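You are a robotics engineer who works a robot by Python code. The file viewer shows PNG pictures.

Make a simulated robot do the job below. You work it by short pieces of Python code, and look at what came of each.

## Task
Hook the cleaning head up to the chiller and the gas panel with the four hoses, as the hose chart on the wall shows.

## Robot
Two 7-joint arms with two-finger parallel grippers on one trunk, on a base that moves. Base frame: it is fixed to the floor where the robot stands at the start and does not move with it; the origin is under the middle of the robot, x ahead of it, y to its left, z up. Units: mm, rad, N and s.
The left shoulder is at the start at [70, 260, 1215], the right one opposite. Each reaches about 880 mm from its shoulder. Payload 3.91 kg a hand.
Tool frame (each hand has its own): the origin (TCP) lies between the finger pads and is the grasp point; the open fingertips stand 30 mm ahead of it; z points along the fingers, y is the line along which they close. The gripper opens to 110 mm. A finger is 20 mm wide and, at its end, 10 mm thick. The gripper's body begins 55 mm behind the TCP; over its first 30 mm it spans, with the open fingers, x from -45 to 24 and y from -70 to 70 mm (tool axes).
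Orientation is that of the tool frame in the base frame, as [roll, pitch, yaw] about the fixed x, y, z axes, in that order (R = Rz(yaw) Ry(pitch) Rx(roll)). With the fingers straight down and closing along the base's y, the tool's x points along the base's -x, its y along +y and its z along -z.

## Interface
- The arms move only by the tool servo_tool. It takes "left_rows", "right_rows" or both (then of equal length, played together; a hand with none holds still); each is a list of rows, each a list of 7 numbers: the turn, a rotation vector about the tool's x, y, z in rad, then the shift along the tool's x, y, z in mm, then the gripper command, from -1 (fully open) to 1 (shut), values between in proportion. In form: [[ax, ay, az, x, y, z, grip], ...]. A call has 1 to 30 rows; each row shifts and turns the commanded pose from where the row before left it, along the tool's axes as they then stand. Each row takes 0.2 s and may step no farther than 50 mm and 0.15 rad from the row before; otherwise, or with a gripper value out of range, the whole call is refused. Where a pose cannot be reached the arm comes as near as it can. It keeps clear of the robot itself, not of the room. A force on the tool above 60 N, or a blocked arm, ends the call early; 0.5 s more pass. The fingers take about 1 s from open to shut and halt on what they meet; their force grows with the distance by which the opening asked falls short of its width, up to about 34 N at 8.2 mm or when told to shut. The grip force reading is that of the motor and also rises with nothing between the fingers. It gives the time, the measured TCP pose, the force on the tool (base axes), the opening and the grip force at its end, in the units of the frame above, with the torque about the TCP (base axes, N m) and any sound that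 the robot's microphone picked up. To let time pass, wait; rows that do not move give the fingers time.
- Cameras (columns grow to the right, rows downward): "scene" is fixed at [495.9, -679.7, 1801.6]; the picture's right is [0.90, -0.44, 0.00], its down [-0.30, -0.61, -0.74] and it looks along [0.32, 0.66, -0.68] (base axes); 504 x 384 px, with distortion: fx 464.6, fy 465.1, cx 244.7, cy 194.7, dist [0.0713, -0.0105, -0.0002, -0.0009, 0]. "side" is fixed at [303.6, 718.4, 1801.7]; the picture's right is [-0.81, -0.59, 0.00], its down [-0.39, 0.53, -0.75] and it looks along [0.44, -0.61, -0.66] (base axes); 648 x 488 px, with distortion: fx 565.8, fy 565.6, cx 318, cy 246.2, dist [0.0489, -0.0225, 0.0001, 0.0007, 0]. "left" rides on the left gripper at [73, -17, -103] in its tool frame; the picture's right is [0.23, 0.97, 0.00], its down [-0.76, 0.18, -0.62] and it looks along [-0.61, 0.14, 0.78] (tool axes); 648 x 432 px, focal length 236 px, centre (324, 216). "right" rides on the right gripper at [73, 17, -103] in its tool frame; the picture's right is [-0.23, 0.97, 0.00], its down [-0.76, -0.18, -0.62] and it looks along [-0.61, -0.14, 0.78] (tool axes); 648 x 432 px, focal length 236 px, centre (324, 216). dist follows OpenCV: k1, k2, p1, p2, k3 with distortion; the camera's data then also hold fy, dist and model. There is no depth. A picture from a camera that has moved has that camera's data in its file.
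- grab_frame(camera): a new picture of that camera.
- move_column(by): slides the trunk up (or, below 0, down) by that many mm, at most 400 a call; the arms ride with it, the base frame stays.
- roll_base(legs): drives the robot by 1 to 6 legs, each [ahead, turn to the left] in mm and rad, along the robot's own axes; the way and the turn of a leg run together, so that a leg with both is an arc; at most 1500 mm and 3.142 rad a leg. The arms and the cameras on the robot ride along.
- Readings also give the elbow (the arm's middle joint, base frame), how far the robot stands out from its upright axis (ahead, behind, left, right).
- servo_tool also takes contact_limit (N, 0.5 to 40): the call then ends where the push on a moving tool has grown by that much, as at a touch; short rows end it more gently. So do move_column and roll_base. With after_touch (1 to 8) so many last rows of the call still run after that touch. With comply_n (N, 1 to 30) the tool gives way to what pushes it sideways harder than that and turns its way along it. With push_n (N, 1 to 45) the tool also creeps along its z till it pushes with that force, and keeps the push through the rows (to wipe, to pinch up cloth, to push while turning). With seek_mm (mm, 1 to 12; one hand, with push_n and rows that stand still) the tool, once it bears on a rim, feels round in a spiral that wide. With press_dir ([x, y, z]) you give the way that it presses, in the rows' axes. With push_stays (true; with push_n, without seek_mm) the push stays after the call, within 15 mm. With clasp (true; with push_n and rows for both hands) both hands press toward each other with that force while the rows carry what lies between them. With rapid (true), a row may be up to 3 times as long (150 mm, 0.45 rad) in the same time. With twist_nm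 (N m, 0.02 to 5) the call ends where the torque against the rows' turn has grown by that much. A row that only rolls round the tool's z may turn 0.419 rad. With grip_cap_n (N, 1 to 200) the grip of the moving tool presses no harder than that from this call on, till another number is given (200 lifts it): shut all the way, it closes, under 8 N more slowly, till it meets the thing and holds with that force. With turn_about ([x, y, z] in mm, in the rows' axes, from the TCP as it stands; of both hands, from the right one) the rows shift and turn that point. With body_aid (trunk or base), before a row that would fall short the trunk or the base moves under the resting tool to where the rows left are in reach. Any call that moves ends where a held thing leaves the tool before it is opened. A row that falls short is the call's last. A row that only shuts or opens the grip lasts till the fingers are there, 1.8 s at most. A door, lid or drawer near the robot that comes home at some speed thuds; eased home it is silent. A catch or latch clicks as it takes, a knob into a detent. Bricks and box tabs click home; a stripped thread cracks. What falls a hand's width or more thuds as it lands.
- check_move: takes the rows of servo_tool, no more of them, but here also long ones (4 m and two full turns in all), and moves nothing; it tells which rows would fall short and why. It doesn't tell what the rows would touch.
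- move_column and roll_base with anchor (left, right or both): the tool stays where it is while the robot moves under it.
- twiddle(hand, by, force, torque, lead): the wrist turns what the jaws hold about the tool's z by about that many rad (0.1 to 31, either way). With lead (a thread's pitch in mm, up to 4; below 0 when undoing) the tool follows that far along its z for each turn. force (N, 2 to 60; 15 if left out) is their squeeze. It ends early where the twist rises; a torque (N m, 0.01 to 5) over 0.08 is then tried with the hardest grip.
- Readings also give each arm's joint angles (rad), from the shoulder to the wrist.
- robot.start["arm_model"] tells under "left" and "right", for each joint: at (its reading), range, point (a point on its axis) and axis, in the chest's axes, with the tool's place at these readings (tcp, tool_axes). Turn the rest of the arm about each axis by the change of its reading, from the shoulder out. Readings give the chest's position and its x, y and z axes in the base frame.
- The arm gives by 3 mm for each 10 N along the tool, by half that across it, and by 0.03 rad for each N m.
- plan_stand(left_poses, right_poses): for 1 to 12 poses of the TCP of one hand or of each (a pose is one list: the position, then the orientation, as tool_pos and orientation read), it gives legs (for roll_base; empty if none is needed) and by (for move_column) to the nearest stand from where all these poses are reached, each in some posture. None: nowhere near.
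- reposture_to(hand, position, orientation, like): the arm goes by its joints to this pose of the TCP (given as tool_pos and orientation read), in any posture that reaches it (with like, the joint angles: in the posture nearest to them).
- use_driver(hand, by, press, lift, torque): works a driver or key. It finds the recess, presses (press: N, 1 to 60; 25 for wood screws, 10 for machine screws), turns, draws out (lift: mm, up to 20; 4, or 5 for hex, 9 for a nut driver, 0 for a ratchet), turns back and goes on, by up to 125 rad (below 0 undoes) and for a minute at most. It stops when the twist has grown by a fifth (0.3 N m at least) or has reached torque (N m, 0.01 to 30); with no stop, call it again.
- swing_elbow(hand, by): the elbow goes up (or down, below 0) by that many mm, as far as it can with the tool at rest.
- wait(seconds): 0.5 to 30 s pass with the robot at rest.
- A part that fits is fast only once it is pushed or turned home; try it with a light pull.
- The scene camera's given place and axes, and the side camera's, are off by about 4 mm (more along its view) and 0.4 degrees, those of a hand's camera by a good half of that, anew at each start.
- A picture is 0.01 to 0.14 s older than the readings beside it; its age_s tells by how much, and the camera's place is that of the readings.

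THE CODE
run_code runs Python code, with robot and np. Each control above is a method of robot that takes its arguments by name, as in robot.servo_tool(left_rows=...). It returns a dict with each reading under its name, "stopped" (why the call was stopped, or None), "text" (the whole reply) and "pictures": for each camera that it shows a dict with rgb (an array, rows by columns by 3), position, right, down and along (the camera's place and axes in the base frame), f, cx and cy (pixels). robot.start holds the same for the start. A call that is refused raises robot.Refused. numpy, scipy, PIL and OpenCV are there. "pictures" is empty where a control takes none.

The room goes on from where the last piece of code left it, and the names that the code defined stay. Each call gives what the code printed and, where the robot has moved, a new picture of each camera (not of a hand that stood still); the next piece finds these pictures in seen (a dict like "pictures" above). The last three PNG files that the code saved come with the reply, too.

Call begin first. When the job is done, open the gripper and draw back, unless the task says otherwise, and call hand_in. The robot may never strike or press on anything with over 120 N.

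Request:
begin()

```text
The code runs in /workdir/runs/start0.
t: 0.0
left_tool_pos: [360.3, 140.9, 1239.5]
left_orientation: [-3.138, 0.0, -3.14]
left_force: [-0.5, 0.2, -0.5]
left_torque: [0.01, -0.02, -0.04]
left_width: 109.6
left_grip_force: 0.1
left_joint angles: [2.492, 0.424, -1.674, 2.145, -1.304, 0.852, -2.915]
left_elbow: [287.5, 387.5, 1499.5]
right_tool_pos: [298.8, -105.1, 1218.5]
right_orientation: [3.141, 0.0, -3.139]
right_force: [0.5, 0.0, 0.3]
right_torque: [0.0, -0.03, -0.01]
right_width: 109.8
right_grip_force: 0.0
right_joint angles: [2.244, 0.314, -1.21, 2.325, -1.459, 0.841, -2.529]
right_elbow: [349.8, -349.3, 1457.9]
trunk travel left (down, up): [-725.0, 215.0]
robot x, y, heading: [-0.3, -2.5, 0.005]
stands out: [435.0, 284.0, 450.0, 427.0]
chest position: [-0.9, -0.7, 1214.8]
chest axes: [[1.0, 0.0, -0.0001], [0.0, 1.0, 0.0], [0.0001, 0.0, 1.0]]
at 0 s; pictures: scene, right, left, side
```

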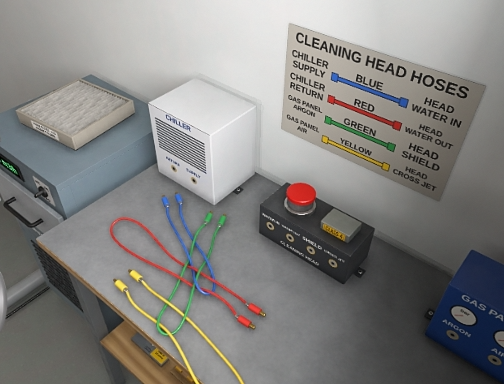

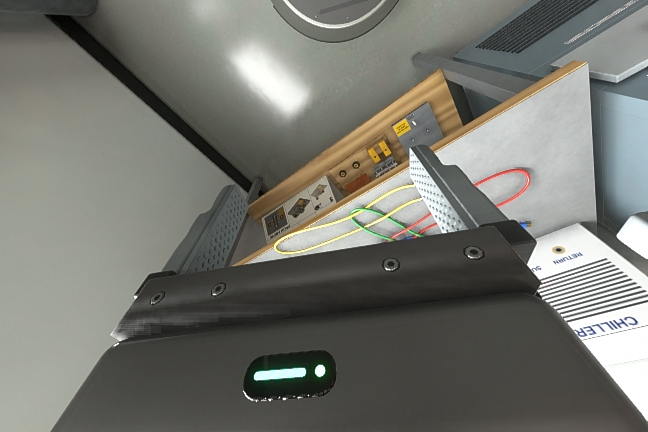

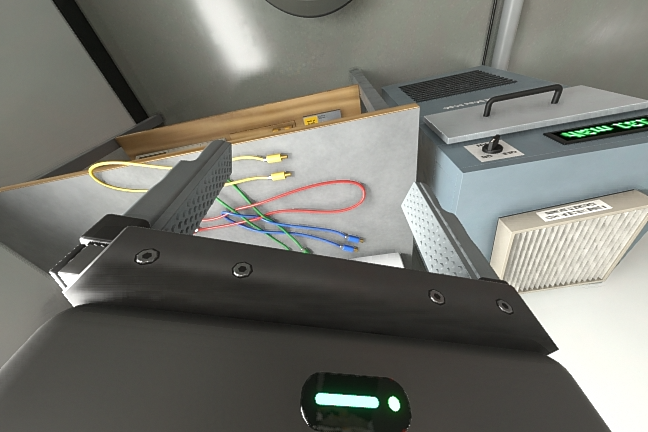

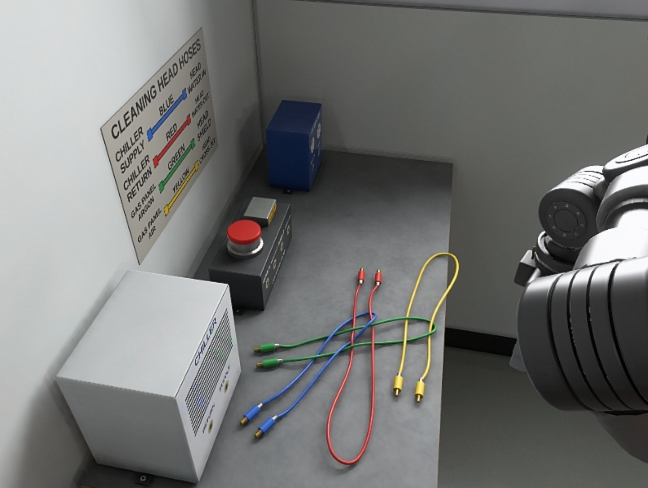

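```python
from PIL import Image
import cv2, os
print(robot.start.keys())
P=robot.start['pictures']
for k,v in P.items():
    print(k,{a:(b if a!='rgb' else b.shape) for a,b in v.items()})
print(robot.start['arm_model'])
def save(img,name,scale=1,box=None):
    if isinstance(img,dict): img=img['rgb']
    im=Image.fromarray(np.asarray(img).astype(np.uint8))
    if box: im=im.crop(box)
    if scale!=1: im=im.resize((int(im.width*scale),int(im.height*scale)),Image.LANCZOS)
    im.save(name)
save(P['scene'],'a.png',3)
save(P['side'],'b.png',2.5)
```

```text
dict_keys(['stopped', 'text', 't', 'left_tool_pos', 'left_orientation', 'left_force', 'left_torque', 'left_width', 'left_grip_force', 'left_joint angles', 'left_elbow', 'right_tool_pos', 'right_orientation', 'right_force', 'right_torque', 'right_width', 'right_grip_force', 'right_joint angles', 'right_elbow', 'trunk travel left (down, up)', 'robot x, y, heading', 'stands out', 'chest position', 'chest axes', 'pictures', 'arm_model'])
scene {'position': array([ 495.9, -679.7, 1801.6]), 'right': array([ 0.8996, -0.4367,  0.    ]), 'down': array([-0.2961, -0.6099, -0.7351]), 'along': array([ 0.321 ,  0.6613, -0.678 ]), 'f': 464.6, 'cx': 244.7, 'cy': 194.7, 'fy': 465.1, 'dist': array([ 0.0713, -0.0105, -0.0002, -0.0009,  0.    ]), 'model': 'radial', 'age_s': 0.044, 'rgb': (384, 504, 3)}
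right {'position': array([ 225.5,  -88. , 1320.4]), 'right': array([0.2262, 0.9741, 0.002 ]), 'down': array([ 0.7625, -0.1784,  0.6218]), 'along': array([ 0.6061, -0.1392, -0.7831]), 'f': 236.2, 'cx': 324.0, 'cy': 216.0, 'age_s': 0.05, 'rgb': (432, 648, 3)}
left {'position': array([ 286.3,  124.9, 1341.7]), 'right': array([-0.2284,  0.9736, -0.0015]), 'down': array([0.7617, 0.1796, 0.6224]), 'along': array([ 0.6062,  0.141 , -0.7826]), 'f': 236.2, 'cx': 324.0, 'cy': 216.0, 'age_s': 0.039, 'rgb': (432, 648, 3)}
side {'position': array([ 303.6,  718.4, 1801.7]), 'right': array([-0.8087, -0.5883,  0.    ]), 'down': array([-0.3863,  0.5311, -0.7541]), 'along': array([ 0.4436, -0.6098, -0.6567]), 'f': 565.8, 'cx': 318.0, 'cy': 246.2, 'fy': 565.6, 'dist': array([ 0.0489, -0.0225,  0.0001,  0.0007,  0.    ]), 'model': 'radial', 'age_s': 0.04, 'rgb': (488, 648, 3)}
{'left': {'at': [2.4925, 0.42412, -1.67412, 2.14518, -1.30341, 0.8519, -2.91418], 'range': [[-1.15192, 2.96706], [-0.40143, 2.56563], [-2.56563, 2.56563], [0.03491, 2.51327], [-1.46608, 1.46608], [-2.00713, 2.00713], [-3.00197, 3.00197]], 'point': [[69.8, 187.8, 0.1], [69.8, 260.1, 0.1], [132.4, 306.8, 82.5], [288.5, 387.7, 283.0], [303.1, 154.6, 266.2], [360.0, 141.5, 215.2], [360.0, 141.5, 160.2]], 'axis': [[0.0, -1.0, 0.0], [-0.7967, 0.0, 0.6043], [-0.5508, -0.4115, -0.7262], [0.7668, 0.0941, -0.6349], [-0.6415, 0.147, -0.7529], [0.2244, 0.9745, -0.0009], [-0.0004, 0.001, 1.0]], 'slides': [False, False, False, False, False, False, False], 'tcp': [360.1, 141.3, 25.2], 'tool_axes': [[-1.0, -0.0012, -0.0004], [-0.0012, 1.0, -0.001], [0.0004, -0.001, -1.0]]}, 'right': {'at': [2.24519, 0.31398, -1.20951, 2.32478, -1.45997, 0.84125, -2.52933], 'range': [[-1.15192, 2.96706], [-0.40143, 2.56563], [-2.56563, 2.56563], [0.03491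, 2.51327], [-1.46608, 1.46608], [-2.00713, 2.00713], [-3.00197, 3.00197]], 'point': [[69.8, -187.8, 0.1], [69.8, -260.2, 0.1], [154.2, -295.2, 67.5], [351.1, -349.5, 239.0], [250.8, -138.0, 245.0], [298.0, -104.7, 193.3], [298.0, -104.7, 138.3]], 'axis': [[0.0, -1.0, 0.0], [0.6246, 0.0, -0.781], [0.7428, -0.3089, 0.594], [-0.6695, -0.3362, 0.6624], [0.5448, 0.3839, 0.7455], [-0.5759, 0.8175, -0.0001], [0.0001, 0.0, -1.0]], 'slides': [False, False, False, False, False, False, False], 'tcp': [298.1, -104.7, 3.3], 'tool_axes': [[-1.0, -0.0014, -0.0001], [-0.0014, 1.0, 0.0], [0.0001, 0.0, -1.0]]}}
at 0 s; pictures: a.png, b.png
```

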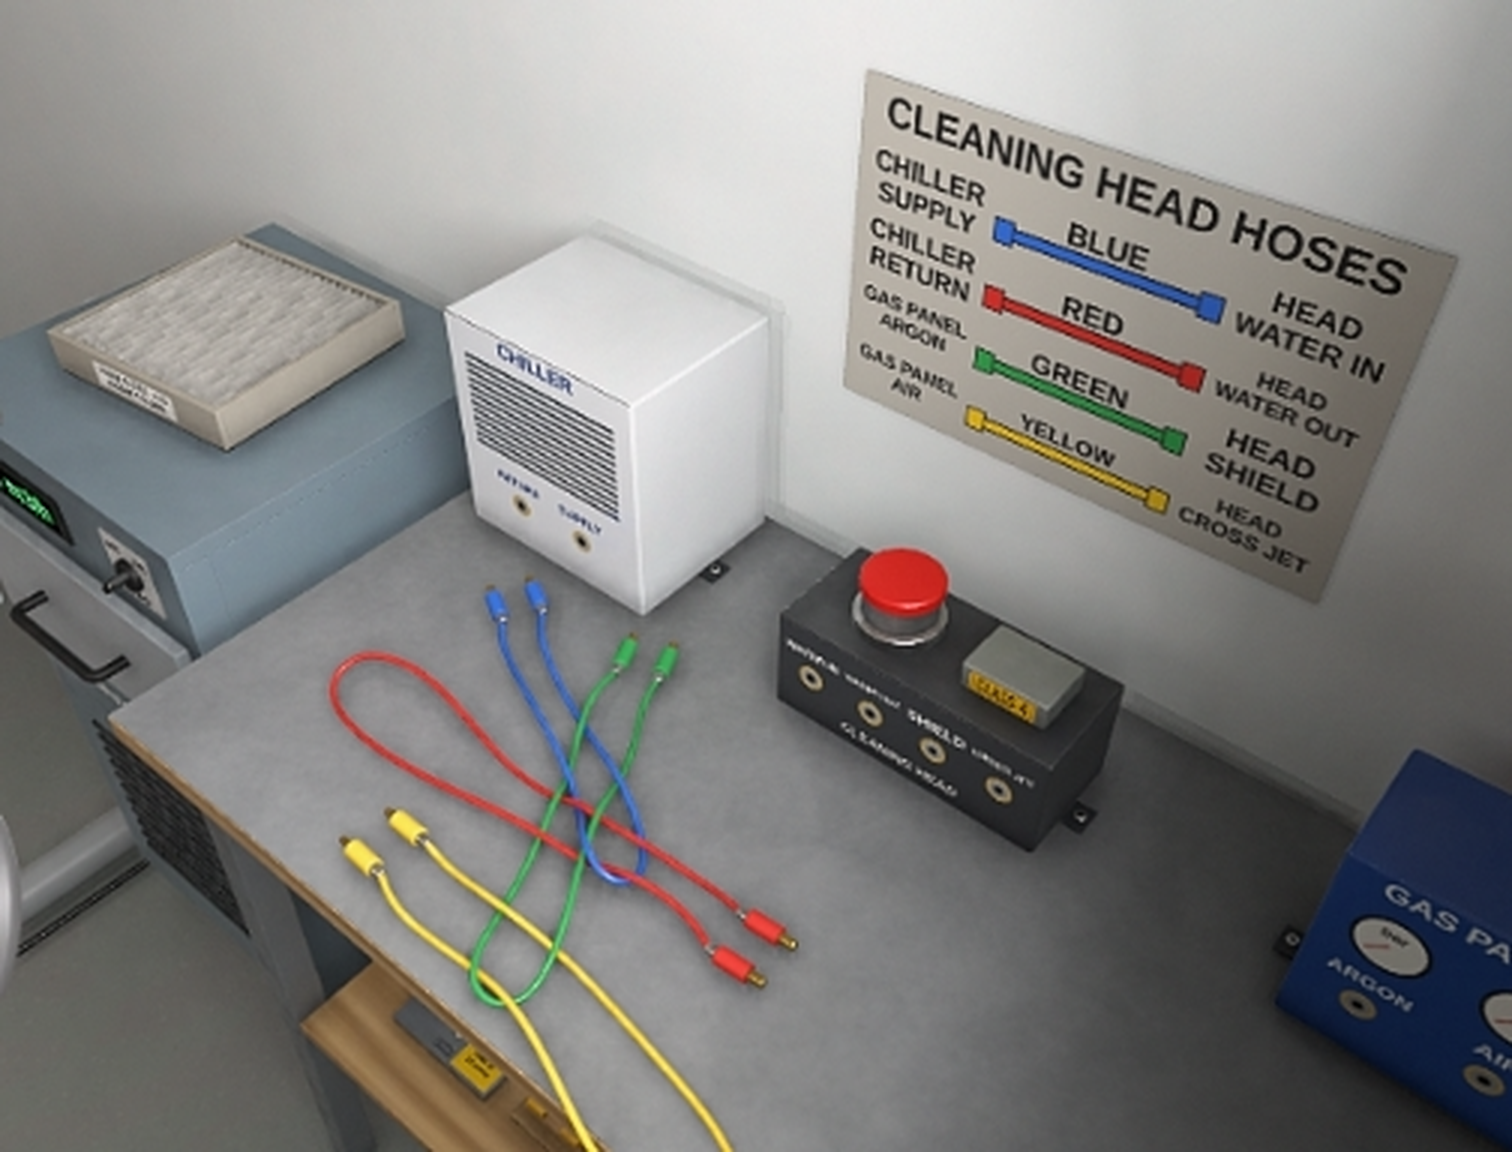

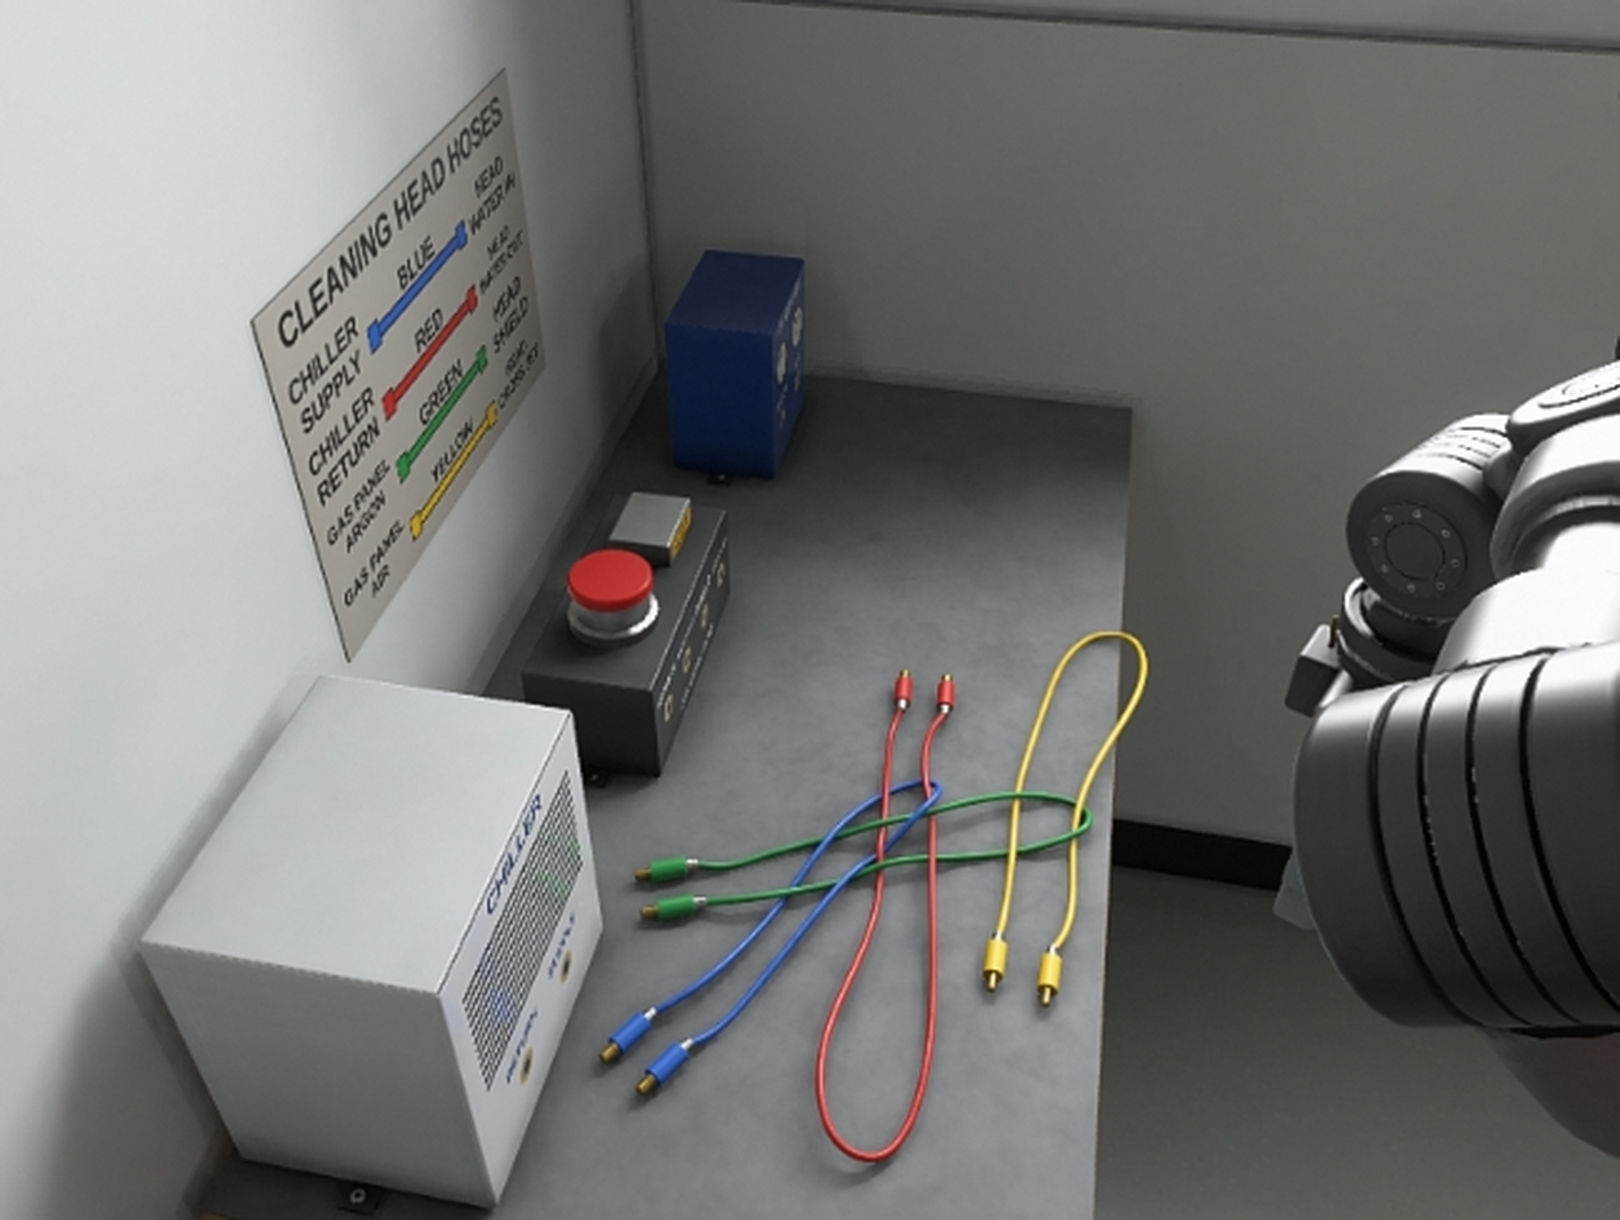

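```python
from scipy.spatial.transform import Rotation as Rot
np.set_printoptions(precision=3,suppress=True,linewidth=160)
def Kmat(c): return np.array([[c['f'],0,c['cx']],[0,c.get('fy',c['f']),c['cy']],[0,0,1.]])
def ray(c,uv):
    d=np.array(c.get('dist',np.zeros(5)),float)
    n=cv2.undistortPoints(np.array([[uv]],float),Kmat(c),d)[0,0]
    v=np.array(c['right'])*n[0]+np.array(c['down'])*n[1]+np.array(c['along'])
    return np.array(c['position'],float),v/np.linalg.norm(v)
def proj(c,p):
    p=np.atleast_2d(np.array(p,float))-np.array(c['position'])
    R=np.array([c['right'],c['down'],c['along']])
    q=p@R.T
    d=np.array(c.get('dist',np.zeros(5)),float)
    uv,_=cv2.projectPoints(q,np.zeros(3),np.zeros(3),Kmat(c),d)
    return uv[:,0] if len(uv)>1 else uv[0,0]
def tri(obs):
    A=np.zeros((3,3));b=np.zeros(3);rs=[]
    for c,uv in obs:
        o,v=ray(c,uv);M=np.eye(3)-np.outer(v,v);A+=M;b+=M@o;rs.append((o,M))
    p=np.linalg.solve(A,b)
    return p,np.array([np.linalg.norm(M@(p-o)) for o,M in rs])
def onplane(c,uv,axis,val):
    o,v=ray(c,uv);return o+v*(val-o[axis])/v[axis]
S0=P['scene'];D0=P['side']
def a(u,v): return ((u+.5)/3-.5,(v+.5)/3-.5)
def b(u,v): return ((u+.5)/2.5-.5,(v+.5)/2.5-.5)
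pts={'ret':(a(521,505),b(527,1066)),'sup':(a(582,541),b(566,966)),
'h1':(a(811,678),b(668,707)),'h2':(a(870,713),b(687,660)),'h3':(a(933,750),b(704,616)),'h4':(a(998,790),b(721,574)),
'argon':(a(1357,1003),b(783,416)),
'blueA':(a(497,605),b(668,1063)),'blueB':(a(536,596),b(631,1032)),
'greenA':(a(625,654),b(675,907)),'greenB':(a(667,662),b(668,870)),
'redA':(a(765,925),b(904,691)),'redB':(a(734,964),b(946,695)),
'yelA':(a(406,825),b(995,958)),'yelB':(a(363,856),b(1049,972)),
'chil_tfl':(a(446,309),b(440,993)),'chil_tfr':(a(632,406),b(571,711)),'chil_bfr':(a(643,614),b(603,930)),
'head_tfl':(a(779,615),b(654,690)),'head_bfl':(a(778,699),b(659,775)),'head_tfr':(a(1043,773),b(727,511)),
'button':(a(904,574),b(610,574))}
for k,(u,v) in pts.items():
    print(k,*tri([(S0,u),(D0,v)]))
save(P['side'],'a.png',6,(230,240,470,450))
save(P['scene'],'b.png',7,(95,180,285,350))
save(P['scene'],'c.png',8,(240,170,390,300))
```

```text
ret [775.942 389.215 910.793] [0.26 0.26]
sup [811.174 312.2   909.906] [0.184 0.184]
h1 [927.392  55.212 906.868] [0.335 0.335]
h2 [953.511  -3.181 906.46 ] [0.152 0.152]
h3 [980.475 -61.734 905.783] [0.085 0.085]
h4 [1005.866 -120.957  906.194] [0.62 0.62]
argon [1126.362 -388.532  905.542] [0.721 0.721]
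blueA [718.034 309.589 864.611] [0.379 0.379]
blueB [757.005 305.844 864.157] [0.028 0.028]
greenA [805.591 196.234 861.683] [0.053 0.053]
greenB [836.328 169.681 860.746] [0.98 0.98]
redA [ 790.622 -126.814  862.278] [0.282 0.282]
redB [ 754.925 -146.427  861.313] [1.197 1.197]
yelA [566.626  88.436 866.205] [1.622 1.622]
yelB [526.775  74.111 865.133] [1.456 1.456]
chil_tfl [ 747.447  456.434 1105.111] [1.485 1.485]
chil_tfr [ 844.719  242.88  1102.882] [1.169 1.169]
chil_bfr [843.114 244.358 855.312] [1.426 1.426]
head_tfl [911.177  87.832 962.66 ] [0.459 0.459]
head_bfl [913.477  88.281 854.689] [1.092 1.092]
head_tfr [1019.691 -153.051  957.41 ] [2.437 2.437]
button [1000.986   37.609 1014.856] [0.759 0.759]
at 0 s; pictures: a.png, b.png, c.png
```

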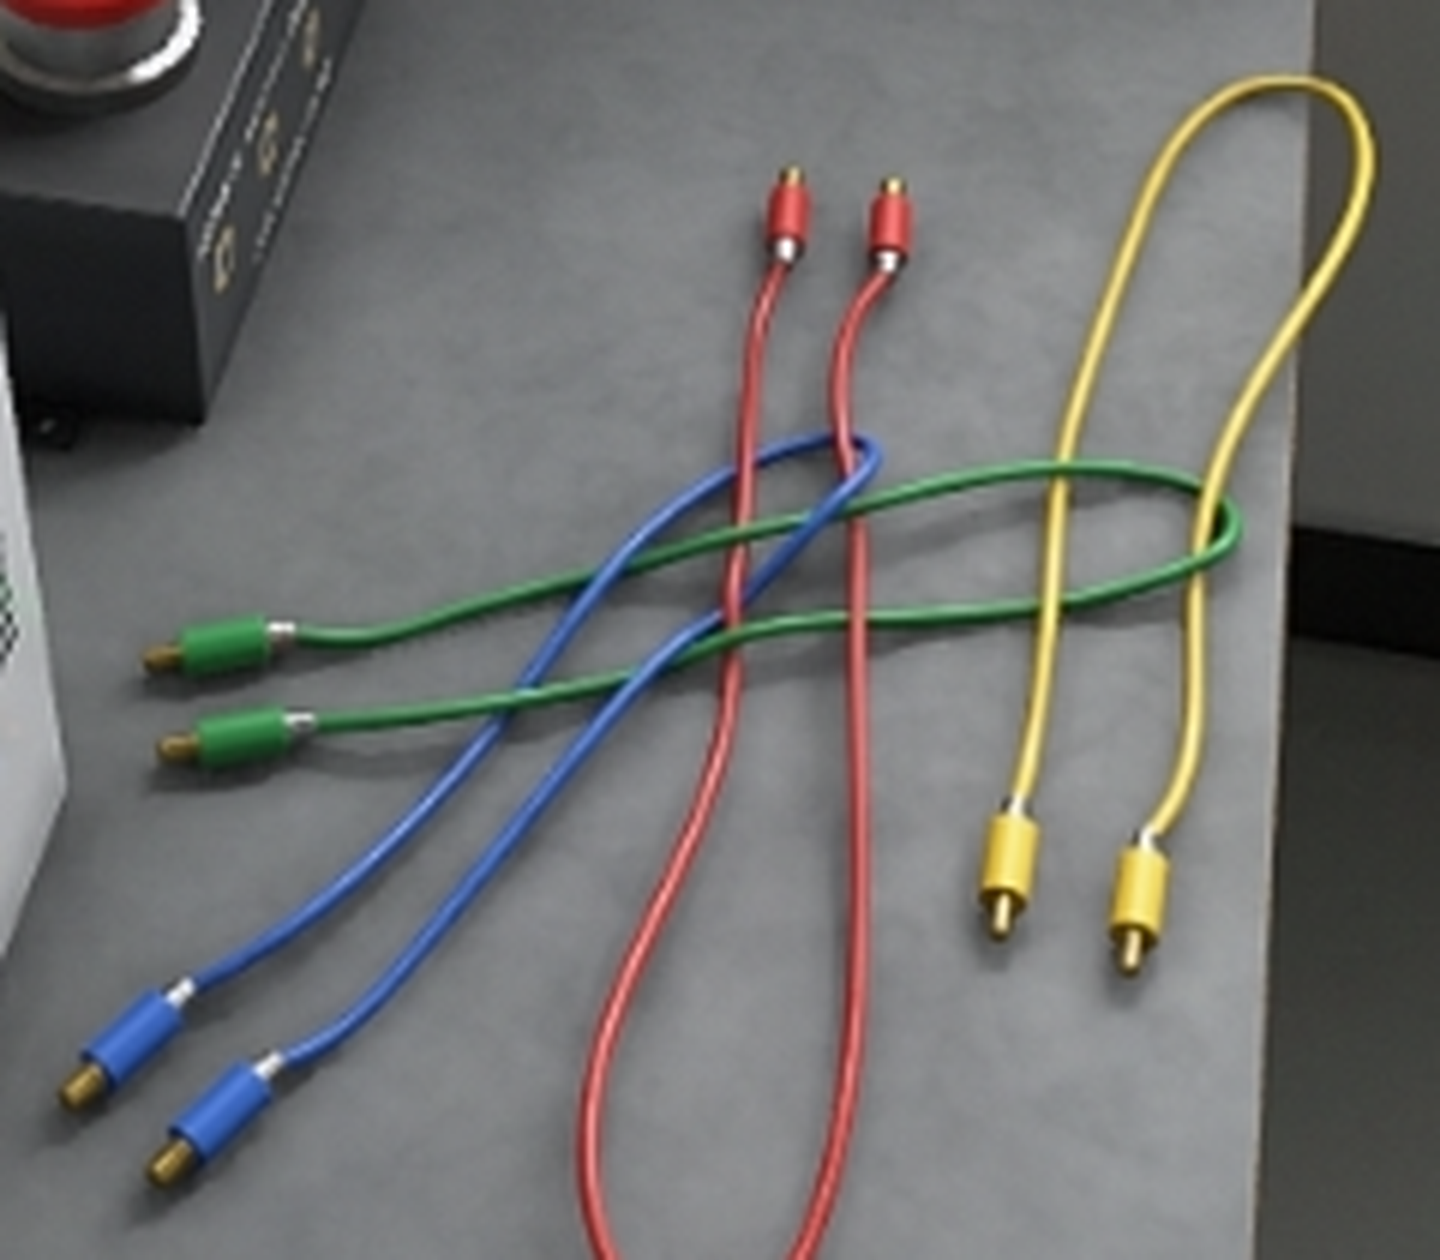

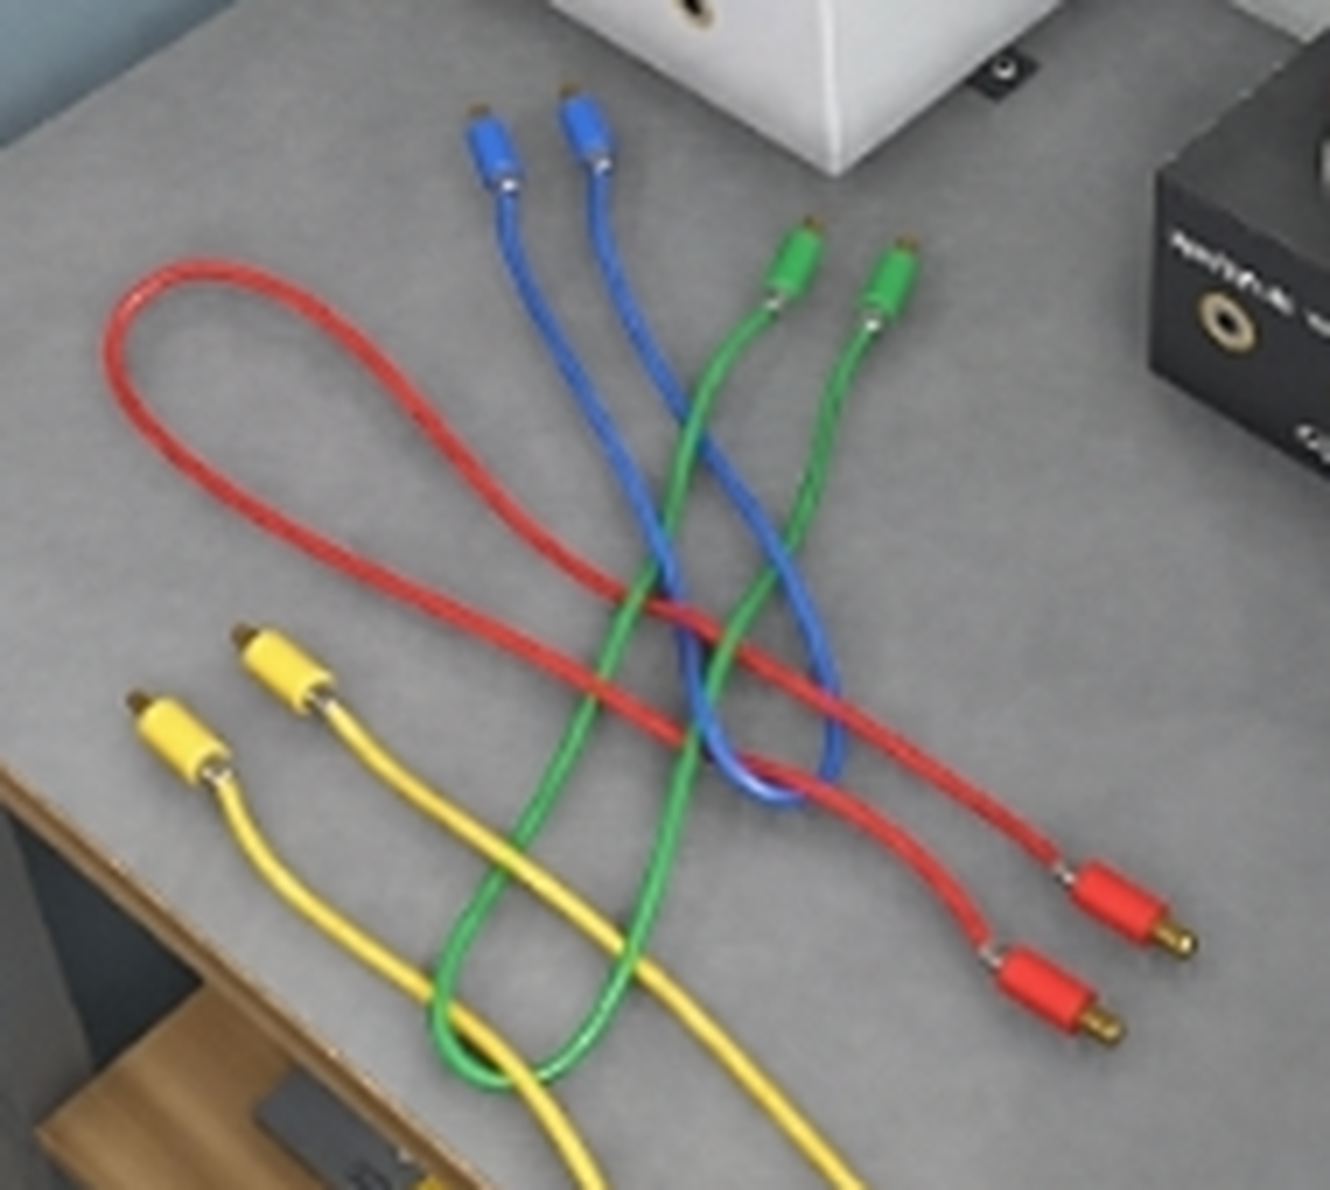

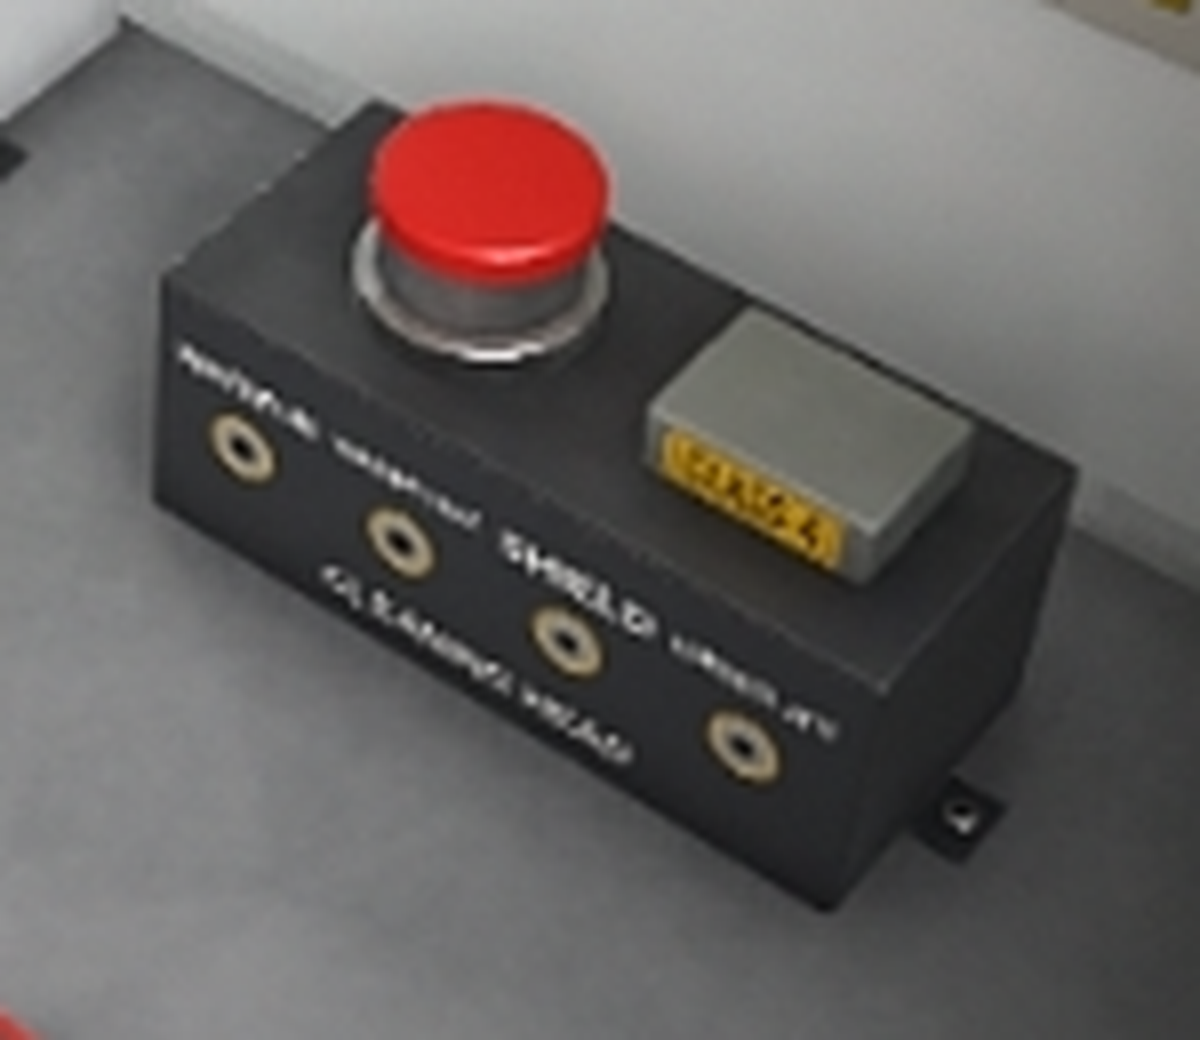

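```python
TH=np.radians(24.0)
RB=Rot.from_euler('z',TH).as_matrix()   # bench->base
def toB(p): return np.array(p)@RB
def frB(q): return np.array(q)@RB.T
T={k:tri([(S0,u),(D0,v)])[0] for k,(u,v) in pts.items()}
for k in T: print(k,toB(T[k]))
for n,c,uv,z in [('corner FL',S0,a(107,718),854),('front',S0,a(600,1150),854),('corner FR',D0,b(1131,408),854),('front',D0,b(1094,1215),854),('BR',D0,b(660,366),854),
  ('wallfloor',D0,b(1115,868),0),('wallfloor',D0,b(1285,893),0),('base',P['right'],(335,42),0),('base',P['right'],(335,42),300),('base',P['right'],(275,5),300),('base',P['right'],(398,5),300),('base',P['left'],(310,17),300),('base',P['left'],(310,17),0)]:
    p=onplane(c,uv,2,z);print(n,p,toB(p))
print('air',toB(onplane(S0,a(1483,1081),2,906)))
def s6(u,v): return (230+(u+.5)/6-.5,240+(v+.5)/6-.5)
for n,(p0,p1,p2,p3) in {'blueA':[(150,1182),(182,1146),(258,1074),(280,1058)],'blueB':[(63,1106),(95,1068),(168,1003),(190,986)],'greenA':[(155,750),(200,742),(287,725),(315,720)],'greenB':[(143,660),(184,653),(268,635),(296,629)],
  'redA':[(793,170),(791,190),(788,240),(784,262)],'redB':[(895,180),(893,200),(890,250),(887,272)],'yelA':[(998,938),(1003,900),(1014,822),(1018,797)],'yelB':[(1128,972),(1134,935),(1144,855),(1150,830)]}.items():
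    q=[toB(onplane(D0,s6(*p),2,863)) for p in (p0,p1,p2,p3)]
    d=q[0]-q[3]
    print(n,q[0],q[3],np.degrees(np.arctan2(d[1],d[0])),[round(np.linalg.norm(q[i]-q[i+1]),1) for i in range(3)])
# top-down rectified
def topdown(c,z=858,u0=440,u1=900,v0=-1000,v1=200,s=1.3):
    W=int((v1-v0)*s);H=int((u1-u0)*s)
    vv,uu=np.meshgrid(v1-np.arange(W)/s,u1-np.arange(H)/s)
    p=frB(np.stack([uu,vv,np.full_like(uu,z)],-1).reshape(-1,3))
    q=(p-c['position'])@np.array([c['right'],c['down'],c['along']]).T
    x=q[:,0]/q[:,2];y=q[:,1]/q[:,2]
    d=c.get('dist',np.zeros(5));r2=x*x+y*y
    k=1+d[0]*r2+d[1]*r2**2
    xd=x*k+2*d[2]*x*y+d[3]*(r2+2*x*x);yd=y*k+d[2]*(r2+2*y*y)+2*d[3]*x*y
    mx=(xd*c['f']+c['cx']);my=(yd*c.get('fy',c['f'])+c['cy'])
    mx[q[:,2]<10]=-99
    im=cv2.remap(np.ascontiguousarray(c['rgb']),mx.reshape(H,W).astype(np.float32),my.reshape(H,W).astype(np.float32),cv2.INTER_CUBIC)
    st=100 if s<2.5 else 20
    for u in range(int(np.ceil(u0/st))*st,int(u1),st):
        yy=int((u1-u)*s);cv2.line(im,(0,yy),(12,yy),(0,255,255),1);cv2.putText(im,str(u),(14,yy+4),0,0.45,(0,255,255),1)
    for v in range(int(np.ceil(v0/st))*st,int(v1),st):
        xx=int((v1-v)*s);cv2.line(im,(xx,H-12),(xx,H),(0,255,255),1);cv2.putText(im,str(v),(xx-18,H-15),0,0.45,(0,255,255),1)
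    return im
save(np.vstack([topdown(S0),topdown(D0)]),'a.png')
```

```text
ret [867.166  39.961 910.793]
sup [868.027 -44.725 909.906]
h1 [ 869.672 -326.765  906.868]
h2 [ 869.782 -390.734  906.46 ]
h3 [ 870.599 -455.192  905.783]
h4 [ 869.706 -519.623  906.194]
argon [ 870.952 -813.075  905.542]
blueA [781.877  -9.227 864.611]
blueB [815.957 -28.499 864.157]
greenA [ 815.76  -148.395  861.683]
greenB [ 833.039 -185.154  860.746]
redA [ 670.689 -437.425  862.278]
redB [ 630.101 -440.824  861.313]
yelA [ 553.609 -149.677  866.205]
yelB [ 511.377 -146.555  865.133]
chil_tfl [ 868.476  112.959 1105.111]
chil_tfr [ 870.477 -121.696 1102.882]
chil_bfr [ 869.612 -119.693  855.312]
head_tfl [ 868.126 -290.37   962.66 ]
head_bfl [ 870.41  -290.896  854.689]
head_tfr [ 869.283 -554.564  957.41 ]
button [ 929.743 -372.78  1014.856]
corner FL [361.383 332.387 854.   ] [465.334 156.663 854.   ]
front [ 609.417 -232.299  854.   ] [ 462.245 -460.088  854.   ]
corner FR [ 840.562 -716.107  854.   ] [ 476.624 -996.084  854.   ]
front [413.634 221.699 854.   ] [468.046  34.292 854.   ]
BR [1370.558 -453.397  854.   ] [1067.654 -971.655  854.   ]
wallfloor [ 744.461 -758.332    0.   ] [ 371.657 -995.57     0.   ]
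wallfloor [ 507.833 -870.998    0.   ] [  109.662 -1002.251     0.   ]
base [283.939 -48.012   0.   ] [ 239.863 -159.35     0.   ]
base [270.662 -57.097 300.   ] [ 224.038 -162.249  300.   ]
base [ 132.546 -226.63   300.   ] [  28.908 -260.948  300.   ]
base [222.31  160.131 300.   ] [268.222  55.865 300.   ]
base [268.765  70.681 300.   ] [274.277 -44.746 300.   ]
base [263.715  55.067   0.   ] [263.313 -56.956   0.   ]
air [ 867.609 -897.857  906.   ]
blueA [797.231  17.278 863.   ] [769.905 -31.584 863.   ] 60.7838709146359 [np.float64(14.8), np.float64(32.8), np.float64(8.6)]
blueB [830.948  -1.735 863.   ] [804.703 -50.571 863.   ] 61.74664157583202 [np.float64(15.7), np.float64(31.0), np.float64(8.9)]
greenA [ 842.343 -136.401  863.   ] [ 792.53 -159.75  863.  ] 25.113763819061624 [np.float64(15.3), np.float64(30.0), np.float64(9.7)]
greenB [ 857.567 -172.294  863.   ] [ 809.122 -196.481  863.   ] 26.532378903386718 [np.float64(14.3), np.float64(29.8), np.float64(10.0)]
redA [ 674.124 -465.221  863.   ] [ 669.628 -412.477  863.   ] -85.12791726490417 [np.float64(11.8), np.float64(28.7), np.float64(12.5)]
redB [ 633.207 -467.978  863.   ] [ 629.53  -415.417  863.   ] -85.99825388097392 [np.float64(11.7), np.float64(28.6), np.float64(12.4)]
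yelA [ 555.401 -122.096  863.   ] [ 554.608 -178.31   863.   ] 89.19196524001487 [np.float64(14.7), np.float64(31.2), np.float64(10.3)]
yelB [ 513.662 -118.315  863.   ] [ 510.667 -174.38   863.   ] 86.9422682151054 [np.float64(14.2), np.float64(31.5), np.float64(10.4)]
at 0 s; pictures: a.png
```

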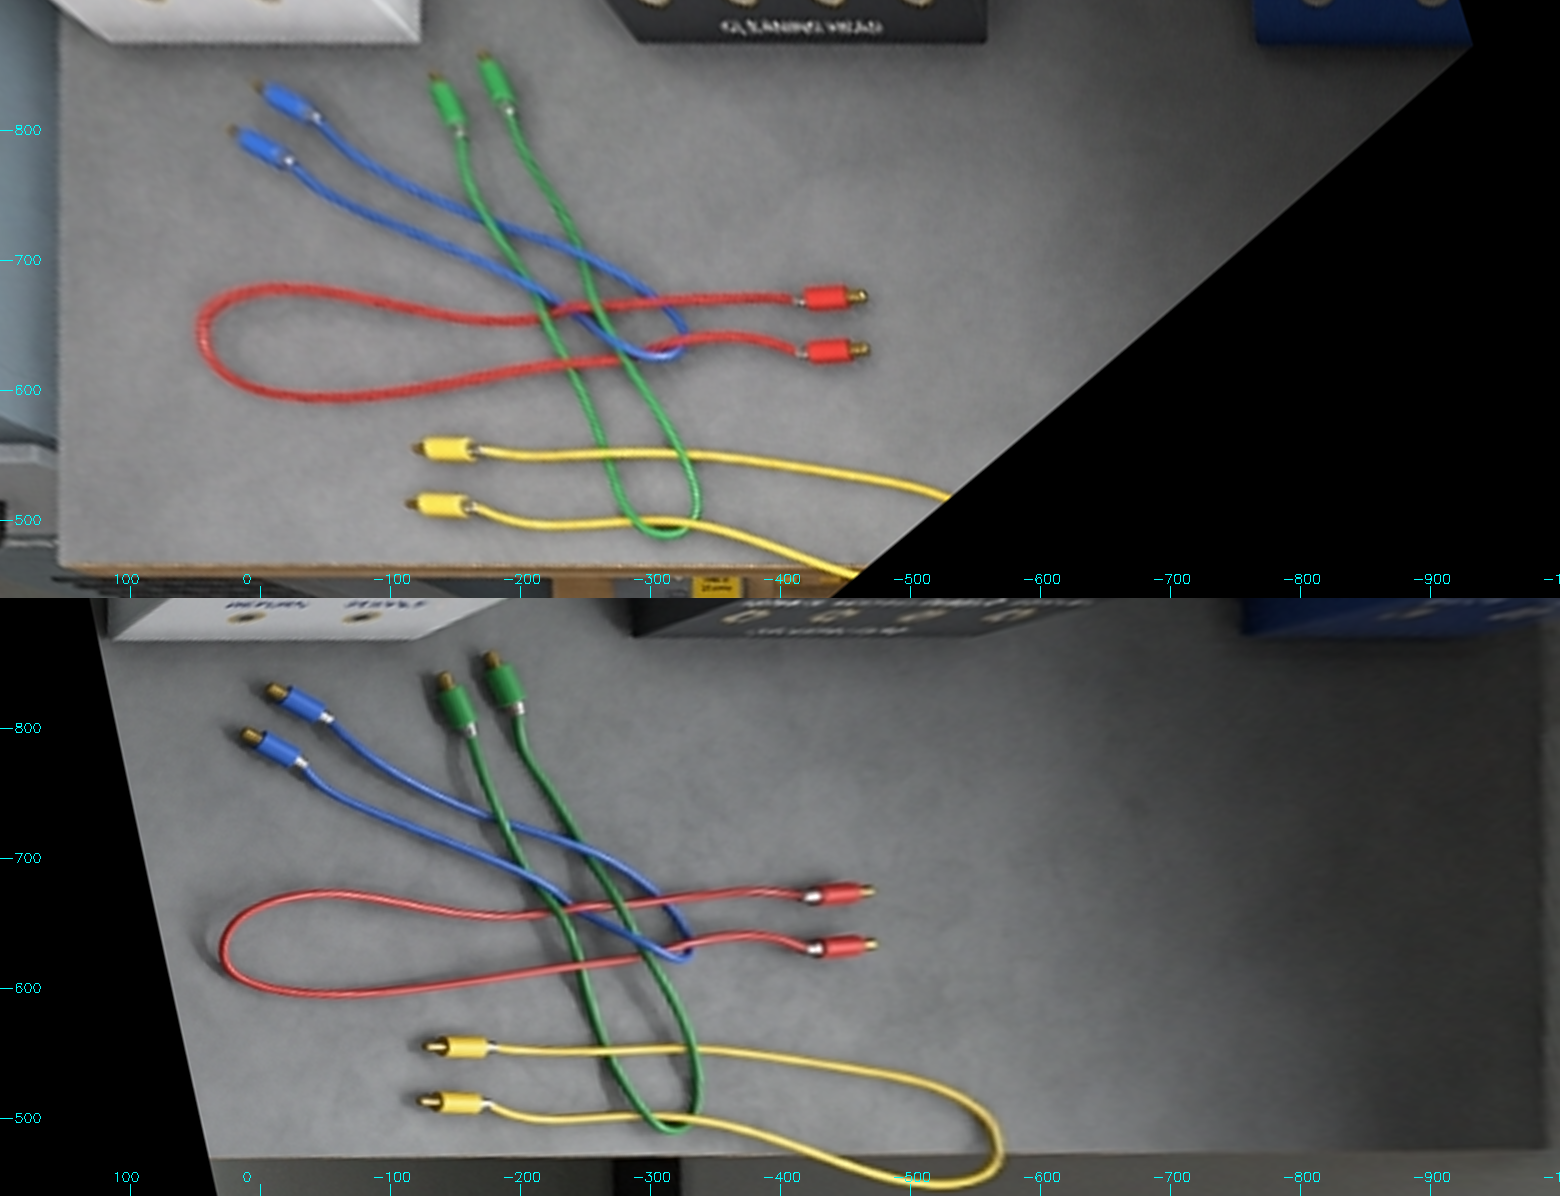

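```python
from scipy.optimize import least_squares
AM=robot.start['arm_model']
def fk(hand,q,full=False):
    m=AM[hand];R=np.eye(3);t=np.zeros(3);ptsj=[]
    for i in range(7):
        ax=np.array(m['axis'][i]);ax=ax/np.linalg.norm(ax);p=np.array(m['point'][i])
        ptsj.append(R@p+t)
        Ri=Rot.from_rotvec(ax*(q[i]-m['at'][i])).as_matrix()
        t=t+R@(p-Ri@p);R=R@Ri
    tcp=R@np.array(m['tcp'])+t;Rt=R@np.array(m['tool_axes']).T
    return (tcp,Rt,np.array(ptsj)) if full else (tcp,Rt)
def Rtool(psi_deg,tilt_deg):
    # psi in bench frame; returns base-frame rotation
    ps=np.radians(psi_deg)+TH;th=np.radians(tilt_deg)
    f=np.array([np.cos(ps),np.sin(ps),0]);Z=np.array([0,0,1.])
    z=np.sin(th)*f-np.cos(th)*Z;y=np.array([-np.sin(ps),np.cos(ps),0]);x=np.cross(y,z)
    return np.stack([x,y,z],1)
def eul(R): return Rot.from_matrix(R).as_euler('xyz').tolist()
def ik(hand,p,R,chest_p,chest_R,q0=None,n=8,wmid=0.02):
    pl=chest_R.T@(p-chest_p);Rl=chest_R.T@R
    rg=np.array(AM[hand]['range']);mid=rg.mean(1);half=(rg[:,1]-rg[:,0])/2
    def res(q):
        t,Rt=fk(hand,q)
        return np.r_[(t-pl)/100,Rot.from_matrix(Rl.T@Rt).as_rotvec()*2,wmid*((q-mid)/half)**3]
    out=[];rs=np.random.RandomState(0)
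    for k in range(n):
        s=np.array(q0 if (q0 is not None and k==0) else (AM[hand]['at'] if k<2 else mid+half*rs.uniform(-.8,.8,7)))
        s=np.clip(s,rg[:,0]+1e-3,rg[:,1]-1e-3)
        r=least_squares(res,s,bounds=(rg[:,0],rg[:,1]),max_nfev=60)
        e=np.linalg.norm(r.fun[:6])
        mg=np.min(np.minimum(r.x-rg[:,0],rg[:,1]-r.x))
        out.append((e,mg,r.x))
    out.sort(key=lambda o:(o[0]>0.01,-o[1] if o[0]<=0.01 else o[0]))
    return out
import time
t0=time.time()
G={'blueA':(782,-9,61),'blueB':(816,-28,61),'greenA':(816,-148,25),'greenB':(833,-185,26),'redA':(671,-437,-86),'redB':(630,-440,-86),'yelA':(554,-150,89),'yelB':(511,-147,87)}
PORT={'ret':40,'sup':-45,'h1':-327,'h2':-391,'h3':-455,'h4':-520,'argon':-813,'air':-898}
def test(cu,cv,cz,tilt=30):
    cp=frB([cu,cv,cz])
    for k,(u,v,ps,z) in list({k:(*g,863) for k,g in G.items()}.items())+[(k,(850,v,0,906)) for k,v in PORT.items()]:
        R=Rtool(ps,tilt);p=frB([u,v,z])-R[:,2]*22
        s=k.ljust(7)
        for h in ('left','right'):
            e,mg,q=ik(h,p,R,cp,RB,n=2)[0]
            el=toB(cp+RB@fk(h,q,True)[2][3])
            s+=f' | {h} e{e:.2f} m{mg:.2f} {np.round(q,1)} el{np.round(el)}'
        print(s)
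test(110,-400,1215)
print(time.time()-t0)
```

```text
blueA   | left e0.00 m0.22 [ 1.7  0.4 -2.3  1.2 -1.1 -0.1 -2.8] el[ 542.  -29. 1233.] | right e2.40 m0.00 [ 1.6 -0.4 -2.6  0.8  0.3  0.4 -3. ] el[ 523. -497. 1212.]
blueB   | left e0.00 m0.14 [ 1.6  0.2 -2.3  0.9 -1.1 -0.  -2.9] el[ 553.  -72. 1218.] | right e2.39 m0.00 [ 1.6 -0.4 -2.6  0.7  0.2  0.4 -3. ] el[ 522. -497. 1207.]
greenA  | left e0.02 m0.00 [ 1.8  0.1 -2.6  1.3 -0.7 -0.1 -3. ] el[ 553. -102. 1274.] | right e1.29 m0.00 [ 1.7 -0.4 -2.6  1.  -0.2  0.1 -3. ] el[ 522. -497. 1241.]
greenB  | left e0.00 m0.00 [ 1.8  0.1 -2.5  1.2 -0.8 -0.  -3. ] el[ 557. -137. 1259.] | right e1.20 m0.00 [ 1.7 -0.4 -2.6  1.  -0.3  0.1 -3. ] el[ 521. -497. 1245.]
redA    | left e1.95 m0.00 [ 1.7 -0.4 -2.5  2.1 -1.3 -1.3 -3. ] el[ 521. -304. 1243.] | right e0.15 m0.00 [ 1.6 -0.4 -2.3  0.9 -1.5  0.3 -2. ] el[ 519. -490. 1214.]
redB    | left e1.75 m0.00 [ 1.7 -0.4 -2.5  2.2 -1.4 -1.2 -3. ] el[ 521. -306. 1239.] | right e0.05 m0.00 [ 1.7 -0.4 -2.3  1.1 -1.5  0.3 -1.8] el[ 519. -490. 1227.]
yelA    | left e0.00 m0.16 [ 1.8  0.1 -2.4  2.  -1.2  0.1 -1.4] el[ 552. -139. 1289.] | right e2.07 m0.00 [ 1.6 -0.4 -2.   2.1 -1.5 -1.1 -3. ] el[ 517. -486. 1198.]
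yelB    | left e0.00 m0.16 [ 1.8  0.  -2.4  2.1 -1.2 -0.  -1.2] el[ 552. -145. 1289.] | right e1.88 m0.00 [ 1.5 -0.4 -1.9  2.1 -1.5 -1.1 -3. ] el[ 516. -486. 1190.]
ret     | left e1.45 m0.00 [ 1.9  0.4 -2.6  1.5 -0.8 -0.4 -3. ] el[ 527.   -9. 1294.] | right e2.51 m0.00 [ 1.6 -0.4 -2.2  0.9 -0.3 -0.1 -3. ] el[ 519. -489. 1222.]
sup     | left e1.15 m0.00 [ 1.9  0.3 -2.6  1.5 -0.8 -0.4 -3. ] el[ 537.  -48. 1304.] | right e1.92 m0.00 [ 1.7 -0.4 -2.3  0.9 -0.4 -0.  -3. ] el[ 519. -491. 1231.]
h1      | left e0.41 m0.00 [ 1.9 -0.2 -2.6  1.3 -0.6 -0.  -3. ] el[ 543. -215. 1298.] | right e0.37 m0.00 [ 1.8 -0.4 -2.6  0.9 -0.6  0.1 -3. ] el[ 520. -497. 1259.]
h2      | left e0.34 m0.00 [ 1.8 -0.3 -2.6  1.1 -0.6  0.1 -3. ] el[ 535. -257. 1283.] | right e0.34 m0.00 [ 1.8 -0.3 -2.6  1.1 -0.6  0.1 -3. ] el[ 532. -532. 1278.]
h3      | left e0.35 m0.00 [ 1.8 -0.4 -2.6  1.  -0.6  0.1 -3. ] el[ 522. -297. 1263.] | right e0.39 m0.00 [ 1.9 -0.2 -2.6  1.2 -0.6 -0.  -3. ] el[ 541. -574. 1294.]
h4      | left e0.53 m0.00 [ 1.8 -0.4 -2.6  0.9 -0.5  0.2 -3. ] el[ 520. -303. 1256.] | right e0.50 m0.00 [ 1.9 -0.1 -2.6  1.3 -0.6 -0.1 -3. ] el[ 546. -616. 1305.]
argon   | left e2.31 m0.00 [ 1.7 -0.4 -2.2  0.9 -0.3 -0.1 -3. ] el[ 519. -311. 1224.] | right e1.35 m0.00 [ 1.9  0.4 -2.6  1.5 -0.8 -0.4 -3. ] el[ 531. -779. 1298.]
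air     | left e2.93 m0.00 [ 1.6 -0.4 -2.1  0.9 -0.3 -0.1 -3. ] el[ 518. -312. 1216.] | right e1.66 m0.00 [ 1.9  0.5 -2.6  1.5 -0.8 -0.5 -3. ] el[ 520. -814. 1286.]
5.066997051239014
at 0 s; pictures: none, as the robot has not moved
```

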